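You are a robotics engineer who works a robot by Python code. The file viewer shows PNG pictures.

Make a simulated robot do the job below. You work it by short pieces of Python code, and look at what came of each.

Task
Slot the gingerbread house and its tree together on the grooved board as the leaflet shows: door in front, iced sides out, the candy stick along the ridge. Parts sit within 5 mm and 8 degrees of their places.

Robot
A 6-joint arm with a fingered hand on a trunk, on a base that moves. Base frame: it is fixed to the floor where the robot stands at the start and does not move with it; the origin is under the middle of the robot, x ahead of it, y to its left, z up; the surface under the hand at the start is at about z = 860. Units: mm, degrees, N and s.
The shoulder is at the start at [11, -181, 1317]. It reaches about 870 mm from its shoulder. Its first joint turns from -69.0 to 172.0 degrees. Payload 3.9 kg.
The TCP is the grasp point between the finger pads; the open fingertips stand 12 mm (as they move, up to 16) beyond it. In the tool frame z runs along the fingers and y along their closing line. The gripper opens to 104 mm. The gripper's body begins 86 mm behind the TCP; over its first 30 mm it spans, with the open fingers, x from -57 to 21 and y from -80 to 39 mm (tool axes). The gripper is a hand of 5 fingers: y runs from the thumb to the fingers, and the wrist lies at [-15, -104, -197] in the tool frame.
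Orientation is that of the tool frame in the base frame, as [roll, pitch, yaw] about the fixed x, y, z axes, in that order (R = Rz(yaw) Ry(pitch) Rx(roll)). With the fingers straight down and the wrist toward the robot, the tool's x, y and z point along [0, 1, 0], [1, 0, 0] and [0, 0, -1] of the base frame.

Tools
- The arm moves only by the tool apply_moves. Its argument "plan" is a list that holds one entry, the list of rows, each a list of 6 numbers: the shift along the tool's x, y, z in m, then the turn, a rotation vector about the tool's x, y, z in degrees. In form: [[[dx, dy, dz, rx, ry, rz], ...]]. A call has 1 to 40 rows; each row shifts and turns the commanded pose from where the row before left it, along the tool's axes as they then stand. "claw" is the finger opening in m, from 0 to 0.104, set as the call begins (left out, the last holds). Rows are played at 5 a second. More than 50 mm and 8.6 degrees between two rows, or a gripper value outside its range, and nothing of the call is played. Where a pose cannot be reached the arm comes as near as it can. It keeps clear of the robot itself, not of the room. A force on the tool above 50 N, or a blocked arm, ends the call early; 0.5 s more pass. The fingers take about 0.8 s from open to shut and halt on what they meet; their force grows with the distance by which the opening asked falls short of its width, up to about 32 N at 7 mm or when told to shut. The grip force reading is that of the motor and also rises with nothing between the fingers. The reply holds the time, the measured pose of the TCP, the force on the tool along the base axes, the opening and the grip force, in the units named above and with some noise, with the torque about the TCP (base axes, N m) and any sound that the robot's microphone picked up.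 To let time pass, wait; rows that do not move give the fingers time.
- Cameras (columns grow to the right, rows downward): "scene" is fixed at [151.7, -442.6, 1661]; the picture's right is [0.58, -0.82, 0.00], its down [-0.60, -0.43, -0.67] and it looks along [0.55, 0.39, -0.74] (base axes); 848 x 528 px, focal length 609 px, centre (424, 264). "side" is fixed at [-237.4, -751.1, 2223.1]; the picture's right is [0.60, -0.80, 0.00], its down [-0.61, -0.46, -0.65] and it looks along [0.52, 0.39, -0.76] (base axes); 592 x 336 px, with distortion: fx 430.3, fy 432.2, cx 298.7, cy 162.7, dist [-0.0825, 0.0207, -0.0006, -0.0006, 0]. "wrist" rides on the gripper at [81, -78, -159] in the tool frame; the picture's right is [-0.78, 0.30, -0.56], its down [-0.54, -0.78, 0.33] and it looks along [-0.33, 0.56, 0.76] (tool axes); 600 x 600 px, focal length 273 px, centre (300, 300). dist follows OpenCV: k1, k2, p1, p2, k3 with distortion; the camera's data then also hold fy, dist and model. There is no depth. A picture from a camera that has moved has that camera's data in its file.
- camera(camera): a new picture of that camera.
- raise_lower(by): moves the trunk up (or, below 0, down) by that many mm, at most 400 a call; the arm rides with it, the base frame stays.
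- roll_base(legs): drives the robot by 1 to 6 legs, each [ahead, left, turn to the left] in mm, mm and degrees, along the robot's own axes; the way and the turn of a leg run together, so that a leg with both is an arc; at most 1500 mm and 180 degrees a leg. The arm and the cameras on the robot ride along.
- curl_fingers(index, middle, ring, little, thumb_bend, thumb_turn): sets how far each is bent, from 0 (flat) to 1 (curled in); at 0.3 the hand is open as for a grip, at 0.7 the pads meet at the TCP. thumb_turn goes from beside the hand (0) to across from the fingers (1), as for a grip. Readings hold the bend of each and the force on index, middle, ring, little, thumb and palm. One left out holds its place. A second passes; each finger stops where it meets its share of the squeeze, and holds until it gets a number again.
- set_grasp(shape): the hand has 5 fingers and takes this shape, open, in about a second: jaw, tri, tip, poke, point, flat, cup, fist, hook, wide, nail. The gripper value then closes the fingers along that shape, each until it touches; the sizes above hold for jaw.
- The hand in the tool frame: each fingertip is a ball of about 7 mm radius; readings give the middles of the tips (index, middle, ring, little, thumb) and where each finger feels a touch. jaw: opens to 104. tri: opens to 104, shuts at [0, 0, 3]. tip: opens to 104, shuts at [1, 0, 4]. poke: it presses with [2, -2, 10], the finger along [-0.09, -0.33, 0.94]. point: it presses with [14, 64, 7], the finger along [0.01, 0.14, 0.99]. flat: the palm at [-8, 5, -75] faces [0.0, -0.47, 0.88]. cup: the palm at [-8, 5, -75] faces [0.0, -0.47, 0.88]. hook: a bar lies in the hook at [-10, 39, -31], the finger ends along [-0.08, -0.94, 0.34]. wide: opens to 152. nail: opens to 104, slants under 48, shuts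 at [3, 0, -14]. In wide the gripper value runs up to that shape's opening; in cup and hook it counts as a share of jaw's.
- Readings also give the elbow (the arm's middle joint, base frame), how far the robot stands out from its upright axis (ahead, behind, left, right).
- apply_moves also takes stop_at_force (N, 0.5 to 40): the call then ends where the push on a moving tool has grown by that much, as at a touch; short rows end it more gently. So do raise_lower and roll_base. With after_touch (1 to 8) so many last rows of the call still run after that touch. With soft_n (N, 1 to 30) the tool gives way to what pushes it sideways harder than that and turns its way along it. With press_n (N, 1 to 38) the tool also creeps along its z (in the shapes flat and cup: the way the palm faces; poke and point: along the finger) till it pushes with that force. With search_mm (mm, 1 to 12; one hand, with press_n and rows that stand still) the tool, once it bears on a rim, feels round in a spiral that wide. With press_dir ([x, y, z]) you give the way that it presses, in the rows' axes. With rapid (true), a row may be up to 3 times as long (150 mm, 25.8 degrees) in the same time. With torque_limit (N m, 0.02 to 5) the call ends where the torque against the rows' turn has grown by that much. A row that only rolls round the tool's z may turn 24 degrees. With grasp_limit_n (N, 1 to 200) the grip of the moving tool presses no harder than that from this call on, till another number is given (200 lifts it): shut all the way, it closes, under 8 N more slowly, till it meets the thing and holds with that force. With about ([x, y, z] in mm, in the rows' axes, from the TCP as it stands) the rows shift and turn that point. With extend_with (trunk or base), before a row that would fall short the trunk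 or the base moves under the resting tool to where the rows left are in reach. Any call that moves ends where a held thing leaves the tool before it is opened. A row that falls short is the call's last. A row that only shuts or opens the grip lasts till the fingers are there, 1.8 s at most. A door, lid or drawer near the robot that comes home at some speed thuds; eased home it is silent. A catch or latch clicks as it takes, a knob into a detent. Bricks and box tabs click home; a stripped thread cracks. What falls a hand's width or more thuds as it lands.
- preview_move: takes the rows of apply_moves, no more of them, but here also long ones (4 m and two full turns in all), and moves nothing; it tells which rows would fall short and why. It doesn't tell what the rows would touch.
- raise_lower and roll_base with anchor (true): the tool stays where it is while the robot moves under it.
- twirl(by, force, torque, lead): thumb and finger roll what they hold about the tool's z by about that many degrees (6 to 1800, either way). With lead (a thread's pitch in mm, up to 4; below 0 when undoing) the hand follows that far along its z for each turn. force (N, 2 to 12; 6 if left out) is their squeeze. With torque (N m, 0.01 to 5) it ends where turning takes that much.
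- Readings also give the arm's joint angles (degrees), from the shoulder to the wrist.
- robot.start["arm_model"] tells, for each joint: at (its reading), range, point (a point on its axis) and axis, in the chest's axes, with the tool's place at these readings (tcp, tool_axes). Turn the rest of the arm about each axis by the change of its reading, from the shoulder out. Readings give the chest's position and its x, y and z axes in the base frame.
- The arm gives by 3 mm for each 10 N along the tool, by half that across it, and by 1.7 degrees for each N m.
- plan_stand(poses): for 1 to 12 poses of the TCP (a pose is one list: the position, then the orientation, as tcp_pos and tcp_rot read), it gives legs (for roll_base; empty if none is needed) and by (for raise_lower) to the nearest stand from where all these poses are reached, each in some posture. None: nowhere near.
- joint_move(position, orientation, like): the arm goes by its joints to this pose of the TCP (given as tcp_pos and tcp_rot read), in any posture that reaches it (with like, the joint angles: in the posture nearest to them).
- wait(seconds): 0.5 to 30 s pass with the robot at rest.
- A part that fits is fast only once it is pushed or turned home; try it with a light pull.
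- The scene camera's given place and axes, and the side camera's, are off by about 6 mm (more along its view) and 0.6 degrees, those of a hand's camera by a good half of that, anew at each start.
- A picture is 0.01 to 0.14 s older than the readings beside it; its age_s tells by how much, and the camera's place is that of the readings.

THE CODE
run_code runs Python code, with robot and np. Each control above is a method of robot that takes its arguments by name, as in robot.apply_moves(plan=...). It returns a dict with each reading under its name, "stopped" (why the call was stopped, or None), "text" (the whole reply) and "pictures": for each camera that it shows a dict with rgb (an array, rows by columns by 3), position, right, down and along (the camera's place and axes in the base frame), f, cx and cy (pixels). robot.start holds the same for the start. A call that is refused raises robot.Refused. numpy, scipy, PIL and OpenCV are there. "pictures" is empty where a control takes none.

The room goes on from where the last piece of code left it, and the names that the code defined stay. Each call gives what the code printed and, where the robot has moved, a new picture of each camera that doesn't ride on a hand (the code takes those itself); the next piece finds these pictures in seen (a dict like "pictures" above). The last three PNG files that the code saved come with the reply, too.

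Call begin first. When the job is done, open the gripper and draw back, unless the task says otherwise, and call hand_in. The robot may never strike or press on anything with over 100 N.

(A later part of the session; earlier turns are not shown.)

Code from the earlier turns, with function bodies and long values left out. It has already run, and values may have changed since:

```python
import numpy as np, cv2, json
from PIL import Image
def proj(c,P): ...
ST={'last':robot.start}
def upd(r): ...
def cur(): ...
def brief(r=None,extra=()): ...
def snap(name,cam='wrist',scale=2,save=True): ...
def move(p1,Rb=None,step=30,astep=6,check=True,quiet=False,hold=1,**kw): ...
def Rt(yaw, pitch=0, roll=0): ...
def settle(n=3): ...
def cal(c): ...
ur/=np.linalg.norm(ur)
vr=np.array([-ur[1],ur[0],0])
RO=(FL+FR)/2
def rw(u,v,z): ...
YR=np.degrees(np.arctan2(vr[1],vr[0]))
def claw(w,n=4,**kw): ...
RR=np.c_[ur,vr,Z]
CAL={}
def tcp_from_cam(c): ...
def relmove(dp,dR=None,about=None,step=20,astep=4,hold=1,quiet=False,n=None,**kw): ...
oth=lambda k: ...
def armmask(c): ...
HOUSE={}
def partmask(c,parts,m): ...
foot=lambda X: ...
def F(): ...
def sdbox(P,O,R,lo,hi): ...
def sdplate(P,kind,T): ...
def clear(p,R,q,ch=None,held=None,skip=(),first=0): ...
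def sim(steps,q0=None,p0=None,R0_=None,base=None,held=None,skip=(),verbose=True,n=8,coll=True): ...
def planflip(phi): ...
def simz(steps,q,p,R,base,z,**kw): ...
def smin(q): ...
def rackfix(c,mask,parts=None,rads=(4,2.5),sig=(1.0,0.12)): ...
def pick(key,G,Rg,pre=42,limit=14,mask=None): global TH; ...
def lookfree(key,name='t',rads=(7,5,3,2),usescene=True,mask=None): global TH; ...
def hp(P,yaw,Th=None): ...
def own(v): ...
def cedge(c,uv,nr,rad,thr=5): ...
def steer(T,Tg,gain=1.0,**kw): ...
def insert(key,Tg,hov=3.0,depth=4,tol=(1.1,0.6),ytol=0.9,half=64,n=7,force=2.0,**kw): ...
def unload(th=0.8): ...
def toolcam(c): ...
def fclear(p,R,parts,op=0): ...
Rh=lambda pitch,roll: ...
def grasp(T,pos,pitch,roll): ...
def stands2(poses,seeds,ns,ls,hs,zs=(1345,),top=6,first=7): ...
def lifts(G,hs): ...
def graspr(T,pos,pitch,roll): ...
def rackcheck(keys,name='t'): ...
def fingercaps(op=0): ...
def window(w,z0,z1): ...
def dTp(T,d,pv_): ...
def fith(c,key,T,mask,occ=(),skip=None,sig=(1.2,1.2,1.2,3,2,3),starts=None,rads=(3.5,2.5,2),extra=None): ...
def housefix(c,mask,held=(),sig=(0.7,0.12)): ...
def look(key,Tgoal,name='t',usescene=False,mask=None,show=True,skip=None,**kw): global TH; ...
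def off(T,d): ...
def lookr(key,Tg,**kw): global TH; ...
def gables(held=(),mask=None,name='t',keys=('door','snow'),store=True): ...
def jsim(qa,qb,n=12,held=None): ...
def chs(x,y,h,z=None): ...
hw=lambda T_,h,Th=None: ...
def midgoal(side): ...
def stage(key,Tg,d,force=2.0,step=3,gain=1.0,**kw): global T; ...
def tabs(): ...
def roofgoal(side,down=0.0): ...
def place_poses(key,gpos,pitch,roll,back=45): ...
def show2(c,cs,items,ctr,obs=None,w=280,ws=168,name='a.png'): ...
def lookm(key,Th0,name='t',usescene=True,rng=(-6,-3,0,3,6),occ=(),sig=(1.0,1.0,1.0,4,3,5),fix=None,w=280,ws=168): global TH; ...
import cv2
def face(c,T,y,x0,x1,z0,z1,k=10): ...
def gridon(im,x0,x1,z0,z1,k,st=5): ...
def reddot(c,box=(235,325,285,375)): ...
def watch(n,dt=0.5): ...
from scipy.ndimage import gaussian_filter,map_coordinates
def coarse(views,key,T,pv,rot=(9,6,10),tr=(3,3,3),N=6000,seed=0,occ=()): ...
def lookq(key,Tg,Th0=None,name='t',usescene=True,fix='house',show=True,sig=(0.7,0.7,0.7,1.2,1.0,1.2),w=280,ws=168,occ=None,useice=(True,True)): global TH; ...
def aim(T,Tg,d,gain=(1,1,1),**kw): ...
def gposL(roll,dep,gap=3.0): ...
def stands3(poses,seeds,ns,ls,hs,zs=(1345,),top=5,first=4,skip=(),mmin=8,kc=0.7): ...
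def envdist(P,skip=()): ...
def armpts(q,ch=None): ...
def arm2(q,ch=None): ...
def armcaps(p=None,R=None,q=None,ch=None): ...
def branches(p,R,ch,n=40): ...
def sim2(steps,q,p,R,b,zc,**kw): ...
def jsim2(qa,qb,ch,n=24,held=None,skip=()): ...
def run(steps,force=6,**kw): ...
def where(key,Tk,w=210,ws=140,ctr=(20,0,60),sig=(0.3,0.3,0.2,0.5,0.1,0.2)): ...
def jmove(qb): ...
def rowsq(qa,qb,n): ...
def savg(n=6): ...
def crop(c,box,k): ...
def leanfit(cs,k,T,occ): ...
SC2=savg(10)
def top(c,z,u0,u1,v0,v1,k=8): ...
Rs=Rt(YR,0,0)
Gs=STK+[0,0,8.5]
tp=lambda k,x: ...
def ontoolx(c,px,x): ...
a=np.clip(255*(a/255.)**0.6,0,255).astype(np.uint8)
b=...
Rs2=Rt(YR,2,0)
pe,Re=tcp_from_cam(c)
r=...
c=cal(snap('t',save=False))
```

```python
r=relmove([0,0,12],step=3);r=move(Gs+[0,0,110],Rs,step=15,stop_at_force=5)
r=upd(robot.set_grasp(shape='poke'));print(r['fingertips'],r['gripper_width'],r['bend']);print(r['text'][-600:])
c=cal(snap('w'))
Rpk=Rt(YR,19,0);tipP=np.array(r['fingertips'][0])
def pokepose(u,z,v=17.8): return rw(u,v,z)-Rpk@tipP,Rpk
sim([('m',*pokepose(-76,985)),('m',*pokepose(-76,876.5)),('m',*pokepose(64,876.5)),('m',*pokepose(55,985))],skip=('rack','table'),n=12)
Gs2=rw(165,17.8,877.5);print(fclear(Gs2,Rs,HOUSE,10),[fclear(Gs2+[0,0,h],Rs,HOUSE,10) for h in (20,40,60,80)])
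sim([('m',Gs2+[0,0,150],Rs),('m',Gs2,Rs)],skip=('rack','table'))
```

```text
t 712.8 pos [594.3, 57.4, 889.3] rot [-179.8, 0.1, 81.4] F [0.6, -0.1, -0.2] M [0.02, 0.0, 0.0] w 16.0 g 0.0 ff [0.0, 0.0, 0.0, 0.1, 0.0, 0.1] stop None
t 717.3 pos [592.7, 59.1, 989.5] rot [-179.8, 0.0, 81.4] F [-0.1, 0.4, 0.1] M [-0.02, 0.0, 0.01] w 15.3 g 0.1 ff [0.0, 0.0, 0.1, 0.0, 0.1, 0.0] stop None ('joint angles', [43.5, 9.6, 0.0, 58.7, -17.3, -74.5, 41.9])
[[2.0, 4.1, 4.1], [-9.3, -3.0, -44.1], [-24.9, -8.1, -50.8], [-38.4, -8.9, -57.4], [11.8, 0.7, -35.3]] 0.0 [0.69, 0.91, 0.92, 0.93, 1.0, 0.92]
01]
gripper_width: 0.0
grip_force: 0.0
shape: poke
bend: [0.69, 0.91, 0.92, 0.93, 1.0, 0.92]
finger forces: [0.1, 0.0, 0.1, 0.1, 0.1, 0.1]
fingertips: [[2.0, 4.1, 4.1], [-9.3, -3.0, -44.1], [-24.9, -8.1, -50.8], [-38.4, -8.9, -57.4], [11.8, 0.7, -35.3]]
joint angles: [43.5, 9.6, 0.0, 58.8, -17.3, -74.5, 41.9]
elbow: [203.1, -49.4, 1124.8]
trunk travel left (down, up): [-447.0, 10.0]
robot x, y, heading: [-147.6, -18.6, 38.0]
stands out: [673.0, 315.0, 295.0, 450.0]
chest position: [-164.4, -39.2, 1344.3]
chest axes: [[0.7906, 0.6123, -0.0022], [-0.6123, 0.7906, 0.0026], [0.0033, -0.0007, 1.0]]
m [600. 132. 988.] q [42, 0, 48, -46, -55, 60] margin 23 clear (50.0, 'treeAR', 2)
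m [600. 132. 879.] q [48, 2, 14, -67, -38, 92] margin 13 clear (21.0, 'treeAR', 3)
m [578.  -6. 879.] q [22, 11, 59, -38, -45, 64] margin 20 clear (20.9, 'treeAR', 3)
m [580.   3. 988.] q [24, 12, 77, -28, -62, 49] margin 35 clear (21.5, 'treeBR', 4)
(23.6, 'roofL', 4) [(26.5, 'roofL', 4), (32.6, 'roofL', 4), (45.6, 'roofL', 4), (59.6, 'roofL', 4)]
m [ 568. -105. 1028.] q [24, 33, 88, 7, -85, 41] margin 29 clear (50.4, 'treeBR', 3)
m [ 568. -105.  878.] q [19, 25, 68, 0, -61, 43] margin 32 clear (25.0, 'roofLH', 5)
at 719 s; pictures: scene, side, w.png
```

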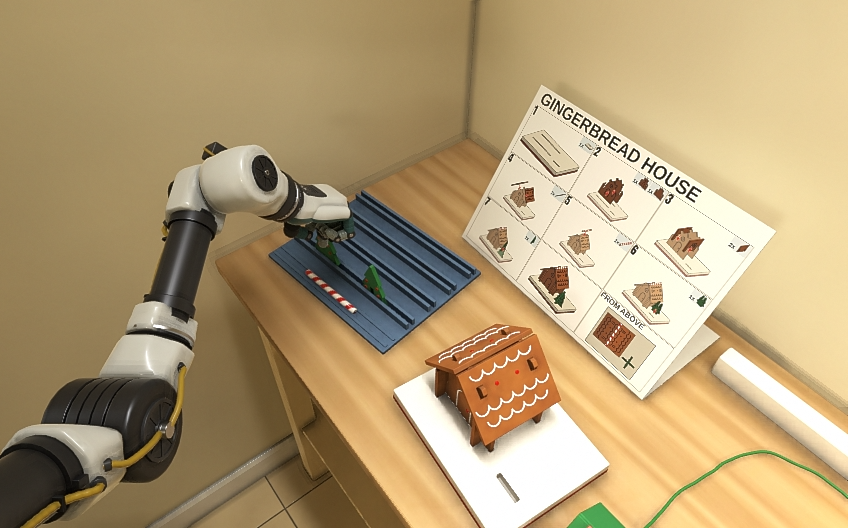

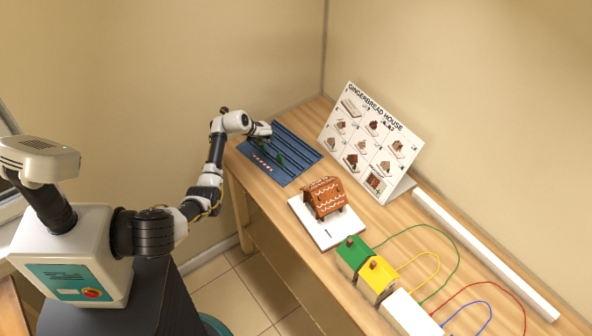

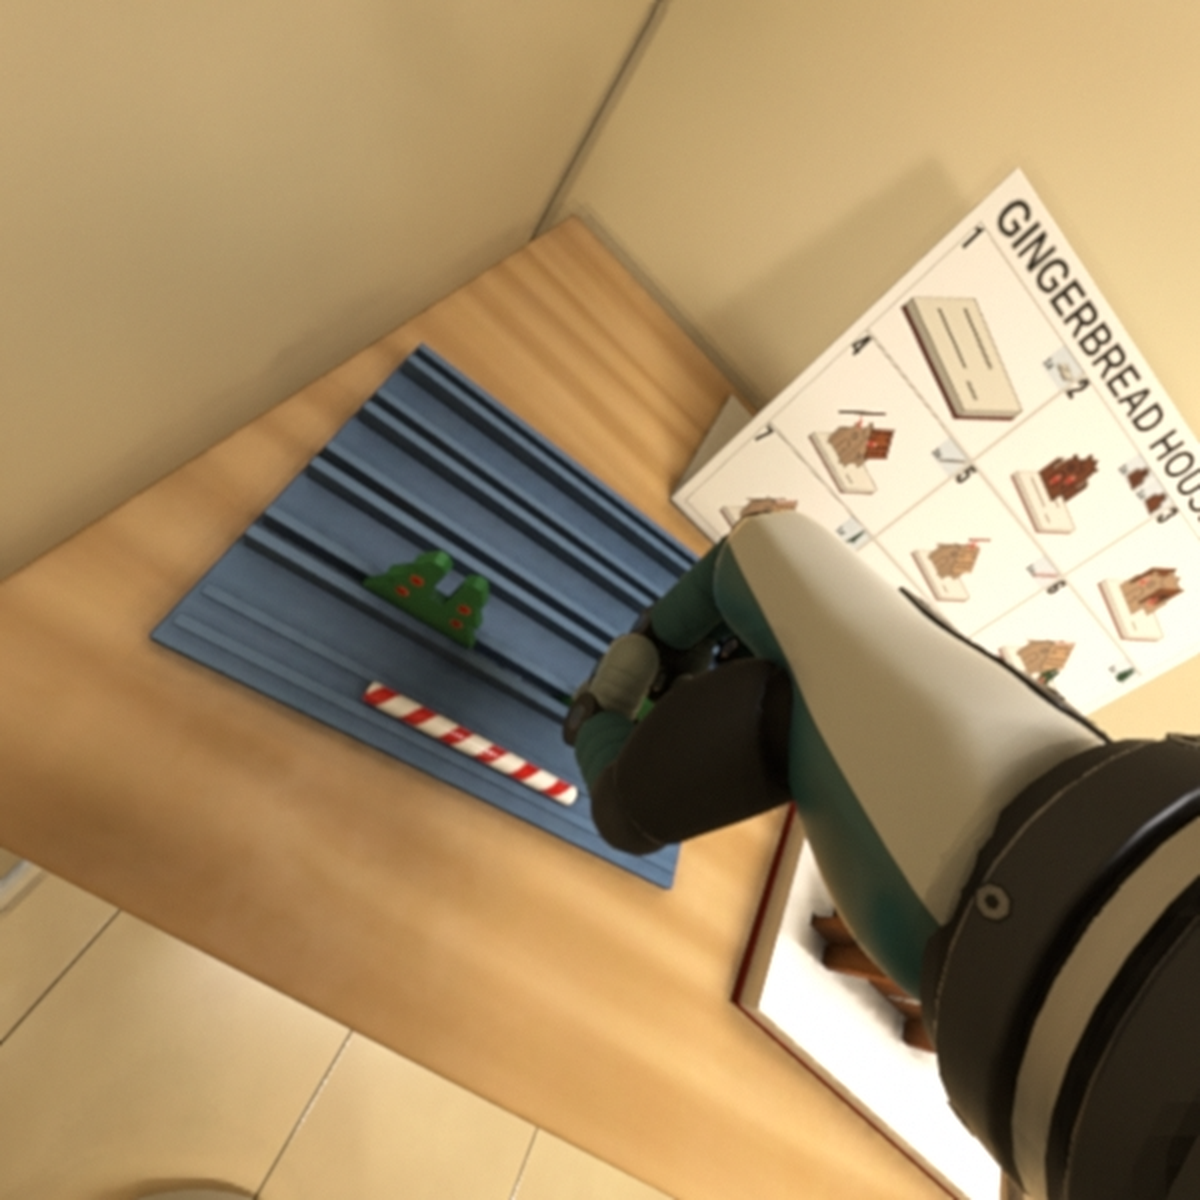

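```python
Rpk=Rt(YR,17,0)
steps=[('b',-120,3,38,'tr'),('m',*pokepose(-78,985)),('m',*pokepose(-78,900))]
MM,CC_,q,pe,Re=sim(steps+[('m',*pokepose(-78,876.5)),('m',*pokepose(64,876.5))],skip=('rack','table'))
if MM>15 and CC_[0]>12 and run(steps):
    settle(1);c=cal(snap('t',save=False));pe,Re=tcp_from_cam(c);tip=pe+Re@tipP;print((tip-RO)@RR)
    r=relmove(rw(-78,18.0,882)-tip,step=5,stop_at_force=3)
    for i in range(12):
        r=relmove([0,0,-1],step=1,quiet=True,hold=3);f_=np.array(r['mean force']);print(i,r['tcp_pos'][2],f_,r['finger forces'])
        if f_[2]>1.0 or max(r['finger forces'])>0.6: break
    c=cal(snap('t',save=False));pe,Re=tcp_from_cam(c);tip=pe+Re@tipP;print((tip-RO)@RR,r['touch'],r['fingertips'][0])
    if r['touch'][0]: print((pe+Re@np.array(r['touch'][0])-RO)@RR)
    cs=savg(2);Image.fromarray(np.hstack([crop(c,(220,280,380,440),5),crop(cs,(265,225,365,325),8)])).save('a.png')
```

```text
b [620.  81. 989.] q [43, 9, 58, -17, -74, 41] margin 33 clear (41.5, 'treeAR', 2)
m [600. 134. 988.] q [35, 0, 61, -41, -61, 54] margin 23 clear (40.6, 'treeAR', 2)
m [600. 134. 903.] q [35, 0, 45, -48, -49, 68] margin 23 clear (19.7, 'treeAR', 3)
m [600. 134. 879.] q [36, 1, 38, -52, -45, 74] margin 24 clear (19.4, 'treeAR', 3)
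m [578.  -6. 879.] q [15, 12, 70, -32, -50, 60] margin 25 clear (19.4, 'treeAR', 3)
t 720.5 pos [621.7, 80.4, 989.4] rot [-179.7, 0.1, 81.4] F [0.0, 0.0, -0.9] M [0.01, -0.01, 0.05] w 0.0 g 0.1 ff [0.0, 0.0, 0.0, 0.0, 0.0, 0.0] stop None ('robot x, y, heading', [-119.0, 4.0, 38.0]) ('joint angles', [43.5, 9.6, 0.0, 58.8, -17.3, -74.5, 41.9]) ('elbow', [231.4, -26.0, 1128.5])
t 723.3 pos [599.0, 132.9, 987.6] rot [162.9, -0.1, 81.4] F [-0.5, -0.7, 0.6] M [0.0, 0.03, -0.01] w 0.0 g 0.0 ff [0.1, 0.0, 0.0, 0.0, 0.0, 0.0] stop None ('joint angles', [35.6, 0.1, 0.0, 62.9, -41.6, -62.1, 54.1])
t 727.2 pos [599.1, 136.3, 904.2] rot [162.9, -0.1, 81.4] F [0.1, -0.1, 0.0] M [-0.01, 0.0, -0.01] w 0.0 g 0.1 ff [0.0, 0.1, 0.0, 0.0, 0.0, 0.1] stop None ('joint angles', [35.2, 0.5, 0.0, 46.4, -49.2, -50.0, 68.3])
[-79.82  16.87 901.44]
t 729.0 pos [600.7, 132.8, 885.0] rot [162.9, -0.1, 81.4] F [-0.3, -0.4, -0.5] M [0.0, 0.01, -0.02] w 0.0 g 0.1 ff [0.0, 0.0, 0.0, 0.0, 0.0, 0.0] stop None
0 883.3 [-0.2   0.05  0.  ] [0.0, 0.0, 0.1, 0.1, 0.0, 0.0]
1 882.2 [0.03 0.03 0.16] [0.0, 0.1, 0.1, 0.0, 0.0, 0.0]
2 881.6 [-0.23 -0.17 -0.08] [0.0, 0.1, 0.1, 0.0, 0.0, 0.0]
3 880.4 [ 0.21 -0.18 -0.09] [0.2, 0.1, 0.0, 0.0, 0.0, 0.0]
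4 879.8 [-0.23  0.18  1.25] [0.9, 0.2, 0.1, 0.1, 0.0, 0.1]
[-76.98  18.64 876.61] [[2.1, -3.8, 7.7], None, None, None, None] [2.0, -0.5, 3.1]
[-77.07  12.14 870.85]
at 734 s; pictures: scene, side, a.png
```

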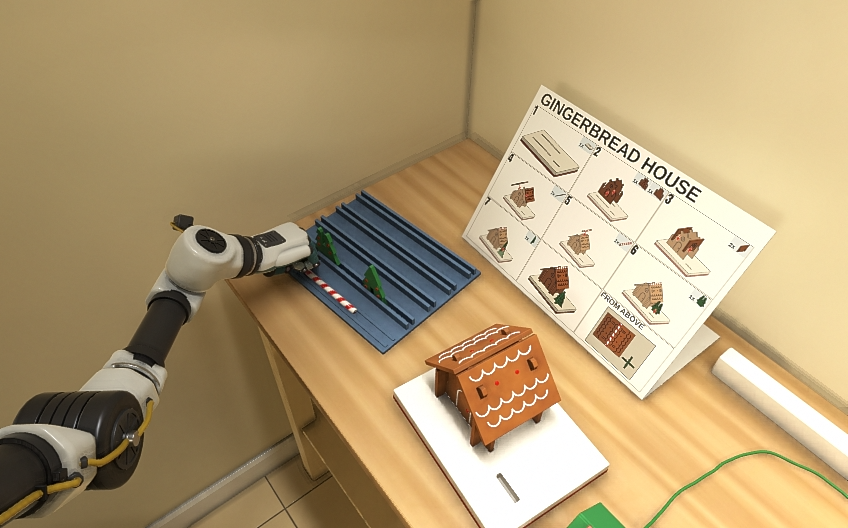

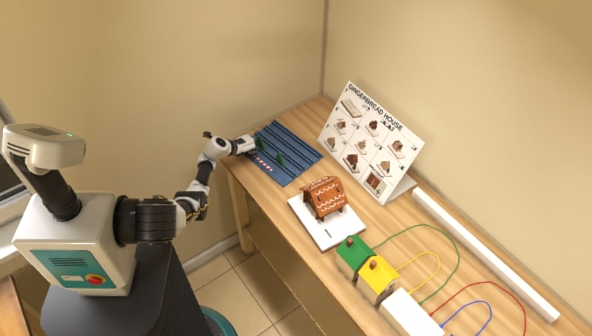

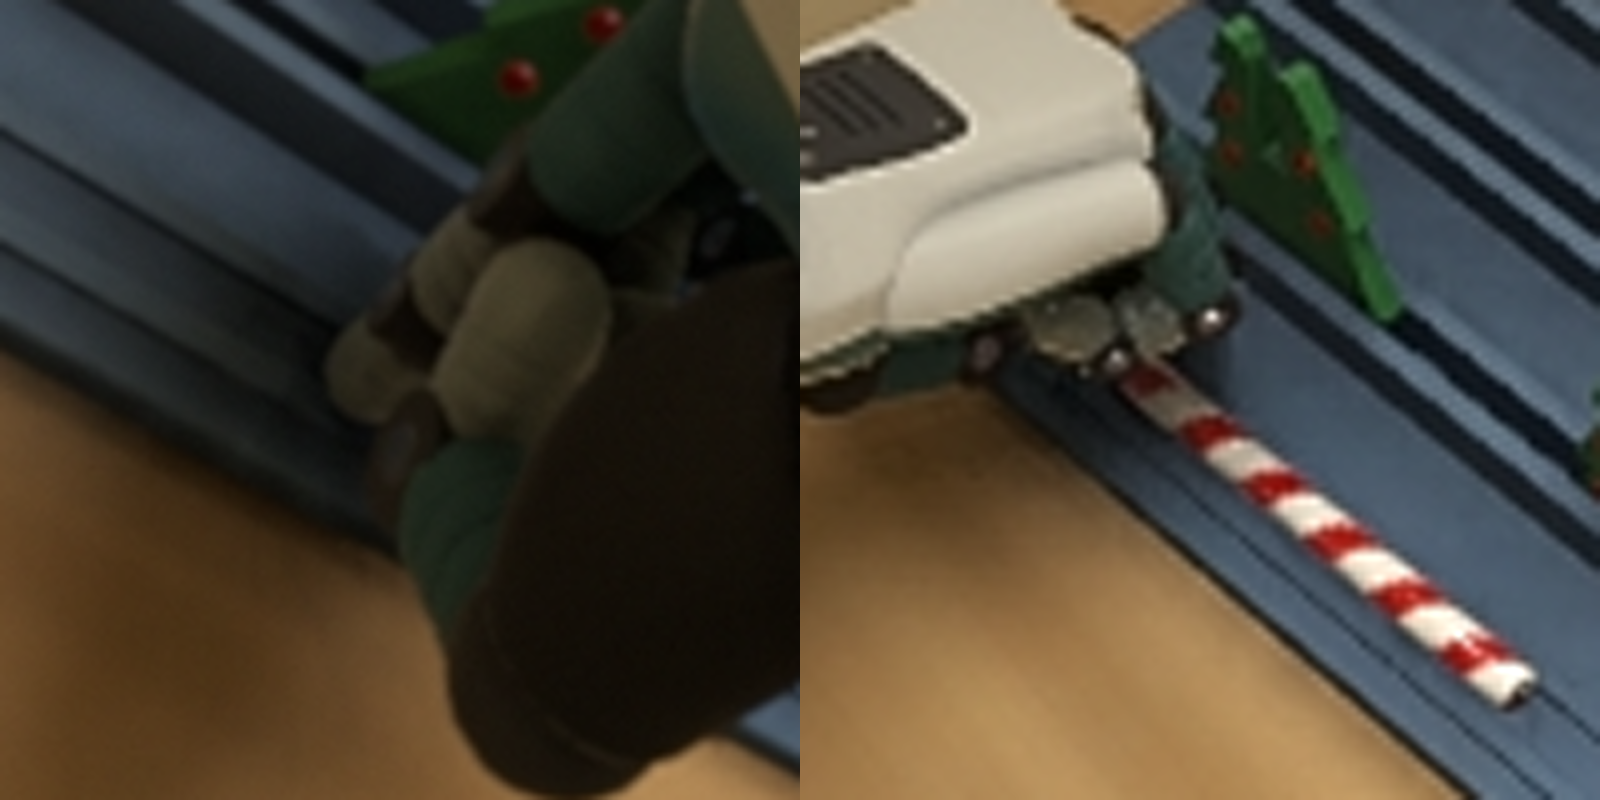

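```python
tipP=np.array([2.0,-0.7,3.1])
r=relmove(vr*4.0+[0,0,0.3],step=2,quiet=True,hold=3);print(r['mean force'],r['finger forces'])
r=relmove(ur*38,step=4,stop_at_force=3);print(r['mean force'],r['touch'],r['finger forces'])
settle(1);c=cal(snap('t',save=False));pe,Re=tcp_from_cam(c);tip=pe+Re@tipP;print((tip-RO)@RR)
cs=savg(2);Image.fromarray(top(cs,873.5,-80,200,-20,60,6)).save('a.png')
```

```text
[-1.04, 0.37, 0.12] [1.1, 0.1, 0.0, 0.0, 0.0, 0.0]
t 737.9 pos [598.5, 95.3, 879.2] rot [163.0, 0.0, 81.3] F [-1.7, 1.0, 0.3] M [0.0, -0.02, -0.01] w 0.0 g 0.0 ff [1.7, 0.0, 0.0, 0.0, 0.0, 0.0] stop None
Traceback (most recent call last):
  File "code170", line 3, in <module>
    r=relmove(ur*38,step=4,stop_at_force=3);print(r['mean force'],r['touch'],r['finger forces'])
                                                  ~^^^^^^^^^^^^^^
KeyError: 'mean force'
at 738 s; pictures: scene, side
```

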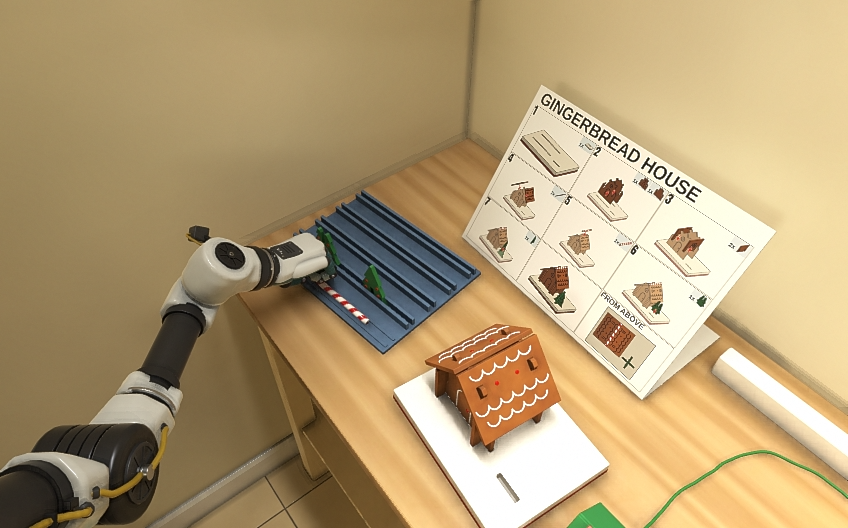

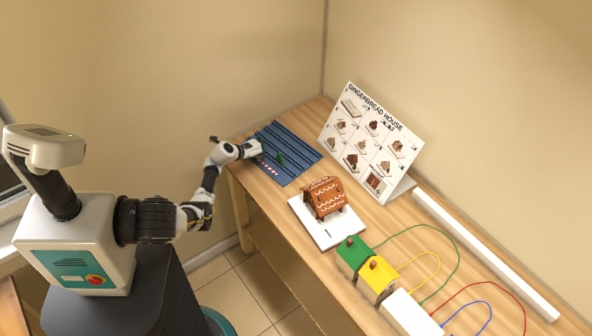

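```python
r=relmove(-vr*1.2+[0,0,0.2],quiet=True,hold=3);print(r['mean force'],r['touch'][0],r['finger forces'])
r=relmove(ur*50,step=5,stop_at_force=3,hold=3);print(r['touch'][0],r['finger forces'])
settle(1);c=cal(snap('t',save=False));pe,Re=tcp_from_cam(c);tip=pe+Re@tipP;print((tip-RO)@RR)
cs=savg(2);Image.fromarray(top(cs,873.5,-20,220,-20,60,6)).save('a.png')
```

```text
[-0.33, 0.14, 0.23] [5.0, 4.9, 9.4] [0.8, 0.0, 0.1, 0.1, 0.0, 0.1]
t 740.8 pos [595.0, 70.8, 879.5] rot [162.9, -0.1, 81.3] F [0.1, 1.0, -0.1] M [-0.01, 0.0, 0.0] w 0.0 g 0.1 ff [0.1, 0.0, 0.0, 0.0, 0.1, 0.0] stop stopped in row 7: the force on the tool changed by as much as was asked; the commanded pose now lies on the row's line, as far along as the tool got
Traceback (most recent call last):
  File "code171", line 2, in <module>
    r=relmove(ur*50,step=5,stop_at_force=3,hold=3);print(r['touch'][0],r['finger forces'])
                                                         ~^^^^^^^^^
KeyError: 'touch'
at 741 s; pictures: scene, side
```

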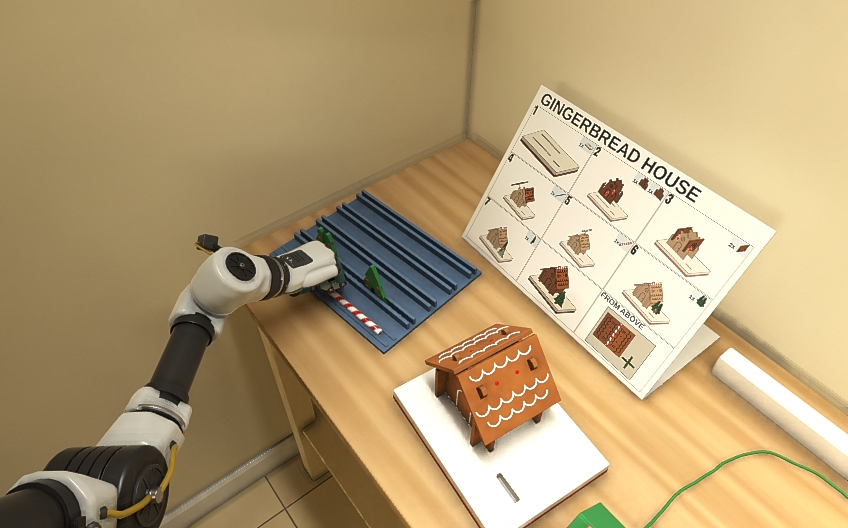

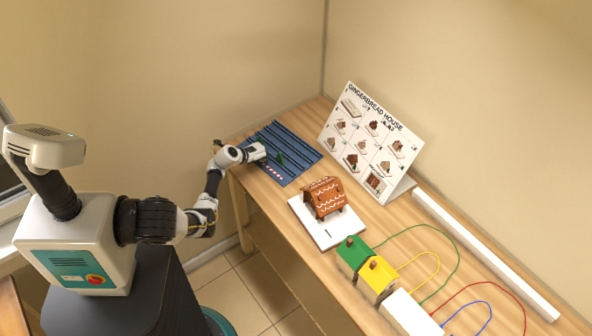

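```python
settle(1);c=cal(snap('t',save=False));pe,Re=tcp_from_cam(c);tip=pe+Re@tipP;print((tip-RO)@RR,ST['last']['fingertips'][0],F())
cs=savg(2);Image.fromarray(np.vstack([top(cs,873.5,-20,220,-20,80,6),top(SC2,873.5,-20,220,-20,80,6)])).save('a.png')
```

```text
[-14.97  16.68 875.75] [2.0, 1.5, 2.2] [-0.01  0.21 -0.05]
at 742 s; pictures: scene, side, a.png
```

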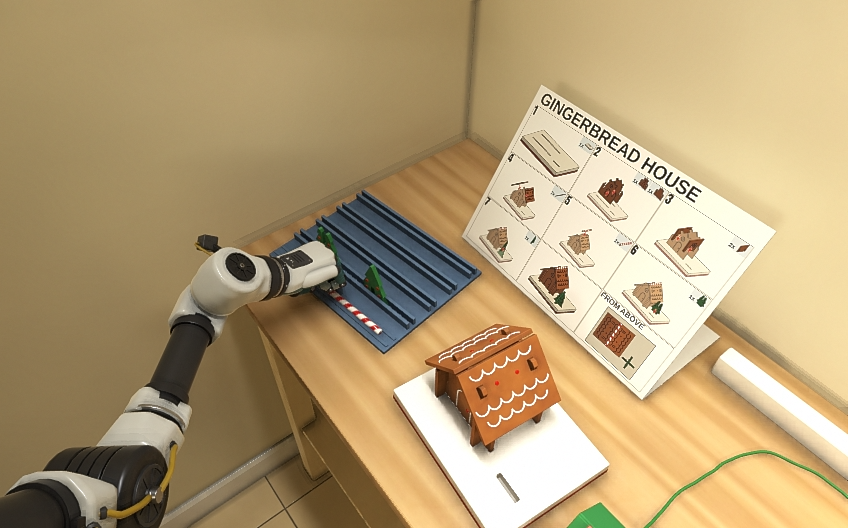

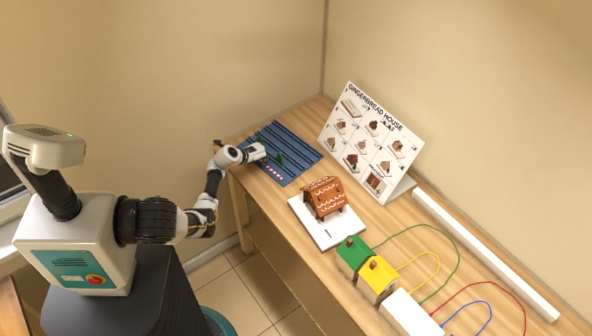

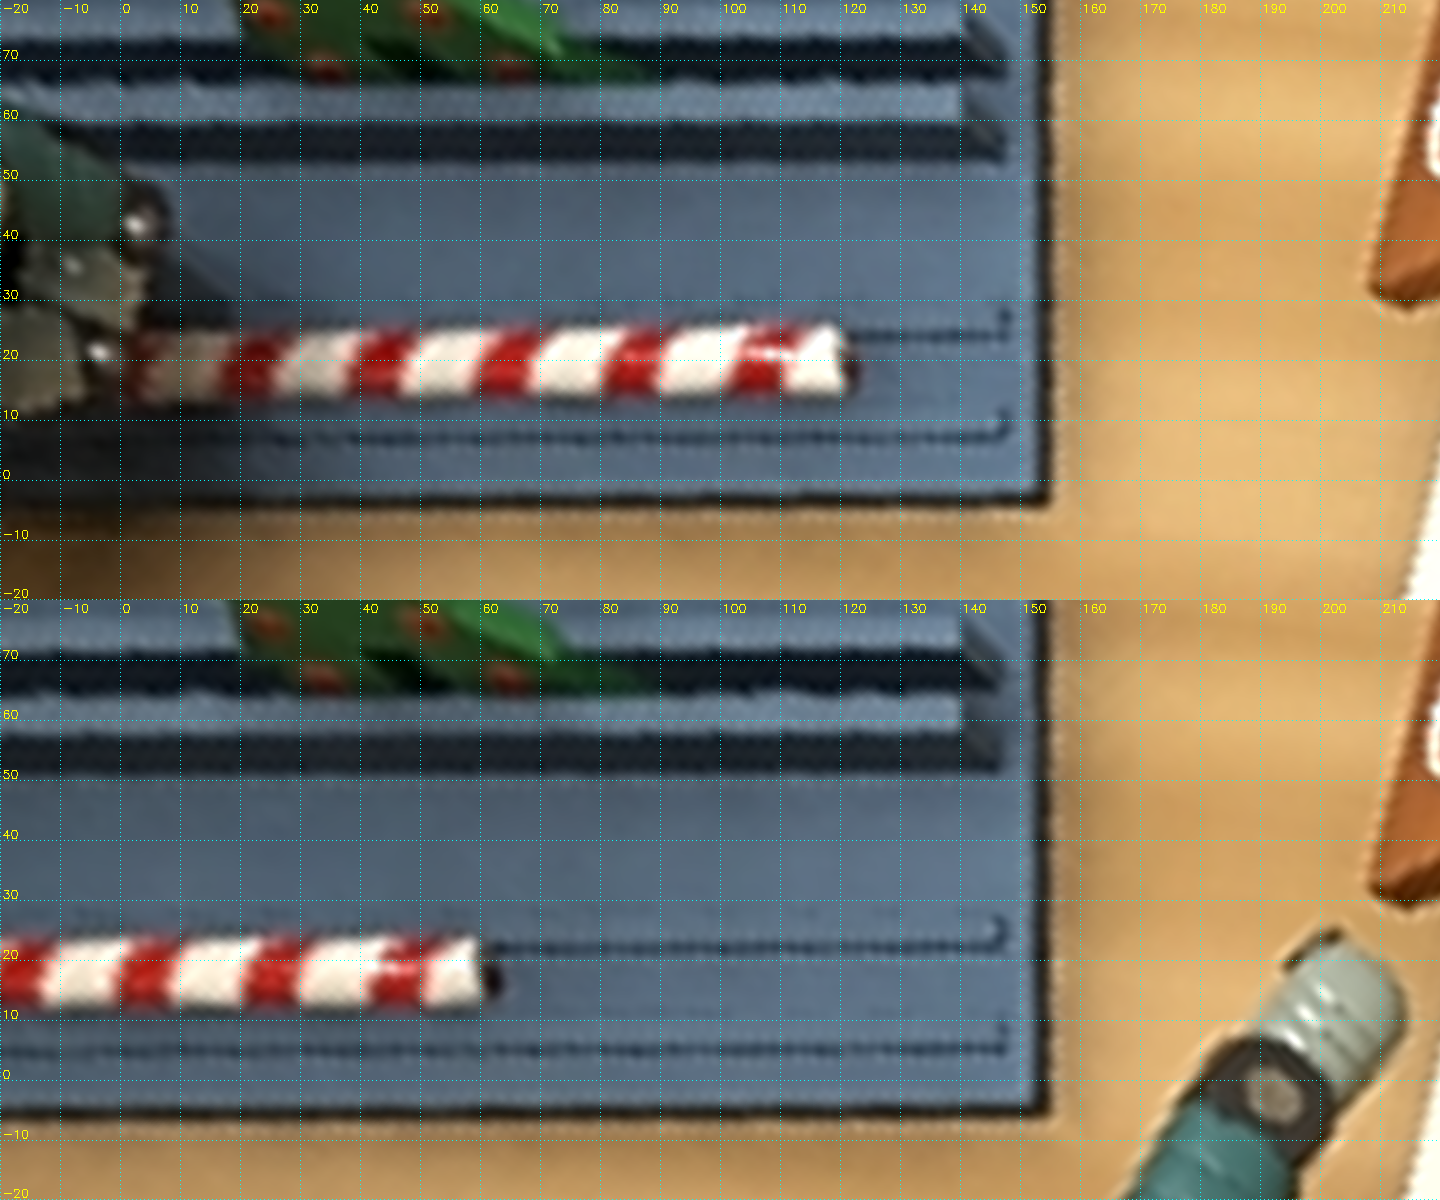

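```python
r=relmove(vr*0.3+[0,0,0.9],quiet=True,hold=1)
r=relmove(ur*40+vr*0.3,step=5,stop_at_force=3,hold=3);print(r.get('touch'),r['finger forces'])
def stickend(cs,z=873.5,v=19.5):
    us=np.arange(60,225,0.25);P=np.array([rw(u,v,z) for u in us]);uv=proj(cs,P);g=cs['rgb'].astype(float)
    b=map_coordinates(g[...,2],[uv[:,1],uv[:,0]],order=1);return us[np.where(b>190)[0].max()]
cs=savg(1);e=stickend(cs);print('end',e,stickend(SC2,v=18) if False else '')
if not r['stopped'] and 150<e<170:
    r=relmove(ur*(193.5-e)+vr*0.3,step=4,stop_at_force=3,hold=3);print(r.get('touch'),r['finger forces'])
r=relmove(-ur*6,quiet=True,hold=0);r=relmove([0,0,25],step=8)
cs=savg(2);Image.fromarray(top(cs,873.5,20,260,-20,80,6)).save('a.png')
```

```text
t 744.9 pos [588.3, 32.2, 880.2] rot [162.9, -0.1, 81.3] F [0.2, -0.1, 0.2] M [0.02, 0.01, 0.01] w 0.0 g 0.0 ff [0.1, 0.0, 0.1, 0.0, 0.0, 0.1] stop None
None [0.1, 0.0, 0.1, 0.0, 0.0, 0.1]
end 153.75 
t 747.7 pos [582.8, -7.4, 881.0] rot [162.9, -0.1, 81.3] F [-0.2, -1.0, 0.5] M [-0.02, 0.0, 0.04] w 0.0 g 0.1 ff [0.1, 0.0, 0.0, 0.0, 0.0, 0.1] stop None
None [0.1, 0.0, 0.0, 0.0, 0.0, 0.1]
t 749.8 pos [581.8, -1.8, 905.4] rot [162.9, -0.1, 81.3] F [0.2, -0.1, -0.3] M [0.03, 0.05, 0.0] w 0.0 g 0.0 ff [0.1, 0.1, 0.0, 0.0, 0.0, 0.0] stop None
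at 750 s; pictures: scene, side, a.png
```

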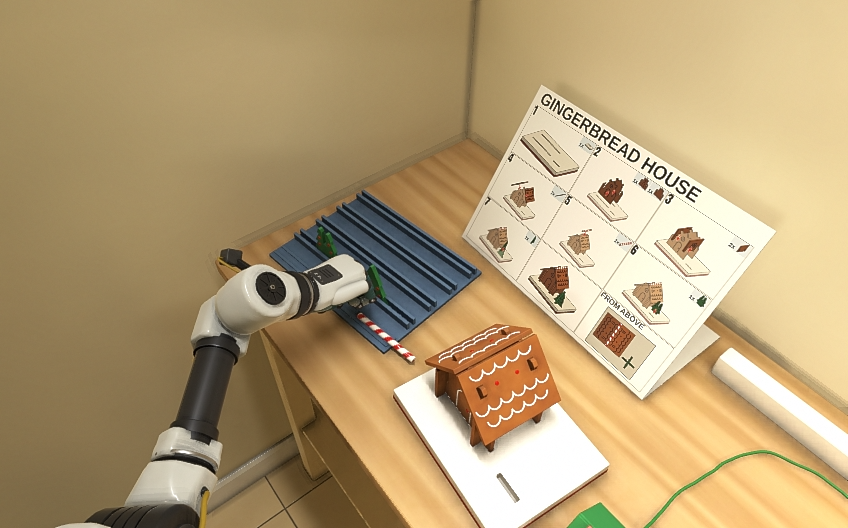

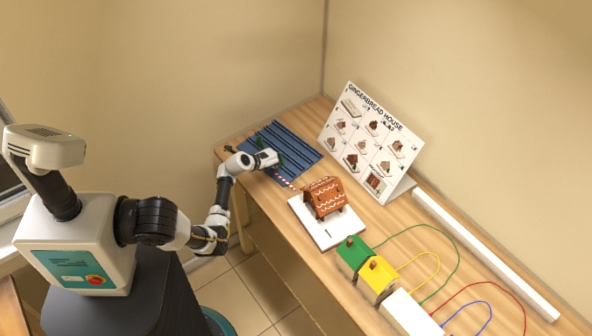

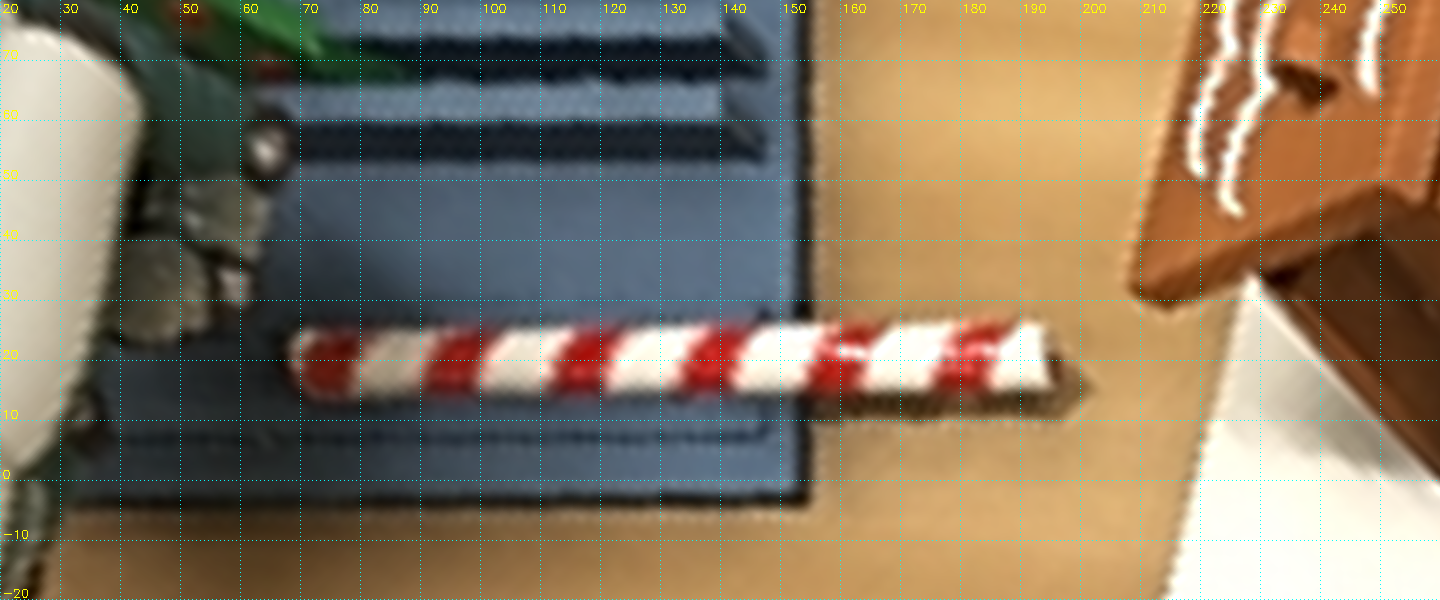

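```python
p,R=cur();r=relmove([0,0,90],step=15,stop_at_force=4)
Gs2=rw(166,20.3,877.0);Rs2=Rt(YR+0.6,0,0)
steps=[('m',rw(110,10,1010),Rs2)];sim(steps+[('m',Gs2+[0,0,130],Rs2),('m',Gs2,Rs2)],skip=('rack','table'));run(steps)
r=upd(robot.set_grasp(shape='tri'));claw(20,6)
move(Gs2+[0,0,130],Rs2,stop_at_force=4);move(Gs2+[0,0,25],Rs2,stop_at_force=3,step=12);settle(1)
c=cal(snap('t',save=False));pe,Re=tcp_from_cam(c);print((pe-RO)@RR);cs=savg(1)
a=np.vstack([top(cc,873.5,60,220,-10,60,6) for cc in (c,)]);Image.fromarray(a).save('a.png')
```

```text
t 753.8 pos [583.6, -2.4, 994.2] rot [162.9, -0.1, 81.3] F [-0.1, 0.5, 0.0] M [0.01, 0.04, 0.01] w 0.0 g 0.0 ff [0.0, 0.0, 0.0, 0.0, 0.1, 0.0] stop None
m [ 569.  -49. 1010.] q [22, 27, 91, 1, -87, 41] margin 28 clear (50.2, 'treeBR', 2)
m [ 571. -106. 1007.] q [14, 38, 95, 11, -83, 46] margin 28 clear (77.3, 'treeBR', 2)
m [ 571. -106.  877.] q [12, 28, 77, 2, -63, 45] margin 34 clear (25.1, 'roofLH', 5)
t 756.5 pos [568.9, -48.6, 1011.6] rot [180.0, 0.0, 81.3] F [-0.7, 0.1, 0.3] M [-0.05, -0.02, -0.02] w 0.0 g 0.1 ff [0.1, 0.1, 0.0, 0.0, 0.0, 0.0] stop None ('joint angles', [22.6, 26.5, 0.0, 92.9, 0.4, -88.4, 42.0])
t 763.5 pos [571.3, -106.4, 1005.6] rot [-180.0, 0.0, 81.8] F [-0.6, 0.0, -0.9] M [-0.03, -0.02, -0.02] w 20.8 g 0.0 ff [0.0, 0.1, 0.0, 0.0, 0.0, 0.1] stop None ('joint angles', [14.9, 38.0, 0.0, 96.1, 11.5, -84.4, 46.2])
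t 768.0 pos [570.3, -107.2, 902.3] rot [-179.8, 0.1, 82.5] F [0.8, 0.6, -0.9] M [0.01, 0.0, -0.01] w 20.8 g 0.0 ff [0.0, 0.0, 0.0, 0.1, 0.0, 0.0] stop None ('joint angles', [11.6, 30.8, 0.0, 83.2, 4.7, -68.7, 45.4])
[166.12  19.61 902.67]
at 769 s; pictures: scene, side, a.png
```

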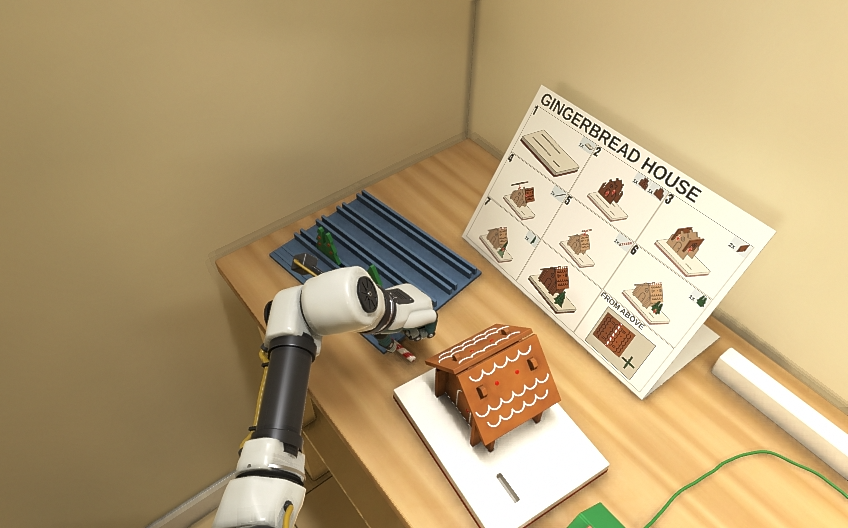

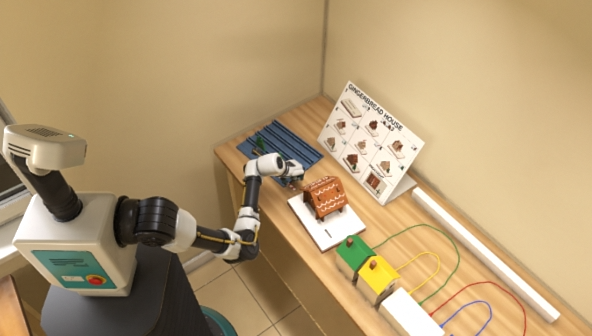

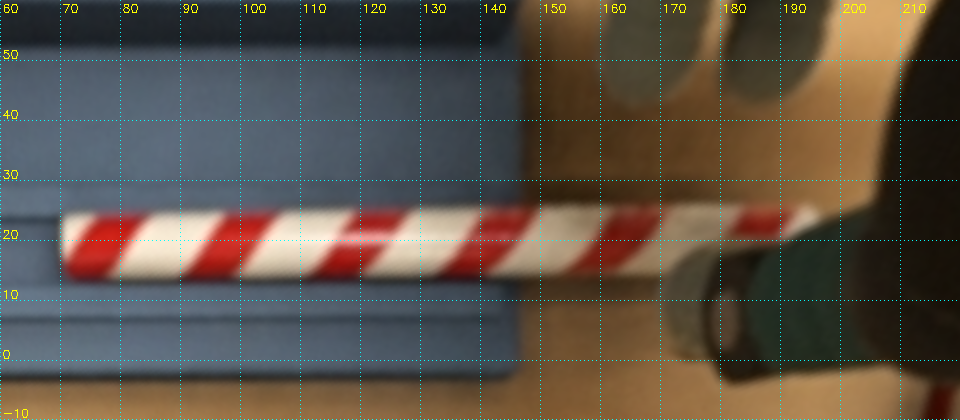

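```python
r=relmove(rw(165.5,20.3,876.8)-pe,step=4,stop_at_force=3,hold=3);print(r['finger forces']);settle(1)
c=cal(snap('t',save=False));pe,Re=tcp_from_cam(c);print((pe-RO)@RR)
if not r['stopped']:
    r=claw(0,10,grasp_limit_n=10);brief(r,['fingertips','touch','mean force'])
    r=relmove([0,0,5],step=2,hold=3);print(r.get('touch'))
    for i in range(3):
        r=upd(robot.wait(seconds=2));print(r['gripper_width'],r['finger forces'],r.get('touch'))
    c=cal(snap('t',save=False));cs=savg(1)
    Image.fromarray(np.hstack([crop(c,(170,250,370,410),5),crop(cs,(340,290,440,390),8)])).save('a.png')
```

```text
t 770.7 pos [571.5, -106.1, 877.2] rot [-179.8, 0.1, 82.5] F [-0.4, -0.6, 1.0] M [0.01, -0.03, -0.01] w 20.8 g 0.1 ff [0.1, 0.1, 0.0, 0.0, 0.0, 0.0] stop None
[0.1, 0.1, 0.0, 0.0, 0.0, 0.0]
[164.7   20.5  877.19]
t 773.8 pos [571.5, -106.1, 877.1] rot [-179.8, 0.1, 82.5] F [-0.3, 0.3, 0.6] M [-0.01, -0.02, -0.03] w 6.4 g 10.6 ff [3.7, 5.1, 0.0, 0.1, 8.9, 0.0] stop None ('fingertips', [[9.0, 10.4, 2.9], [-9.3, 8.5, 4.3], [-25.2, -5.3, -65.2], [-37.2, -5.8, -69.8], [-0.7, -11.4, 2.3]]) ('touch', [[9.4, 5.1, 3.1], [-8.8, 3.6, 3.3], None, None, [0.1, -6.1, 3.3]]) ('mean force', [-0.12, -0.06, 0.0])
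t 775.1 pos [571.0, -106.6, 881.5] rot [-179.8, 0.1, 82.5] F [0.3, 0.9, 0.1] M [0.01, -0.03, 0.03] w 6.4 g 9.7 ff [3.7, 5.2, 0.1, 0.0, 9.0, 0.1] stop None
[[9.5, 5.1, 2.7], [-8.6, 3.2, 3.3], None, None, [0.2, -6.3, 3.2]]
6.7 [2.7, 6.7, 0.0, 0.0, 9.5, 0.1] [[9.3, 5.4, 3.3], [-7.8, 2.3, 2.9], None, None, [0.4, -6.3, 3.2]]
6.7 [2.7, 6.7, 0.0, 0.0, 9.6, 0.0] [[8.8, 5.0, 3.4], [-7.7, 3.3, 2.7], None, None, [0.0, -6.0, 2.9]]
6.5 [2.5, 6.6, 0.0, 0.0, 9.2, 0.0] [[9.6, 5.1, 3.1], [-7.3, 3.3, 4.5], None, None, [-1.1, -5.4, 3.5]]
at 781 s; pictures: scene, side, a.png
```

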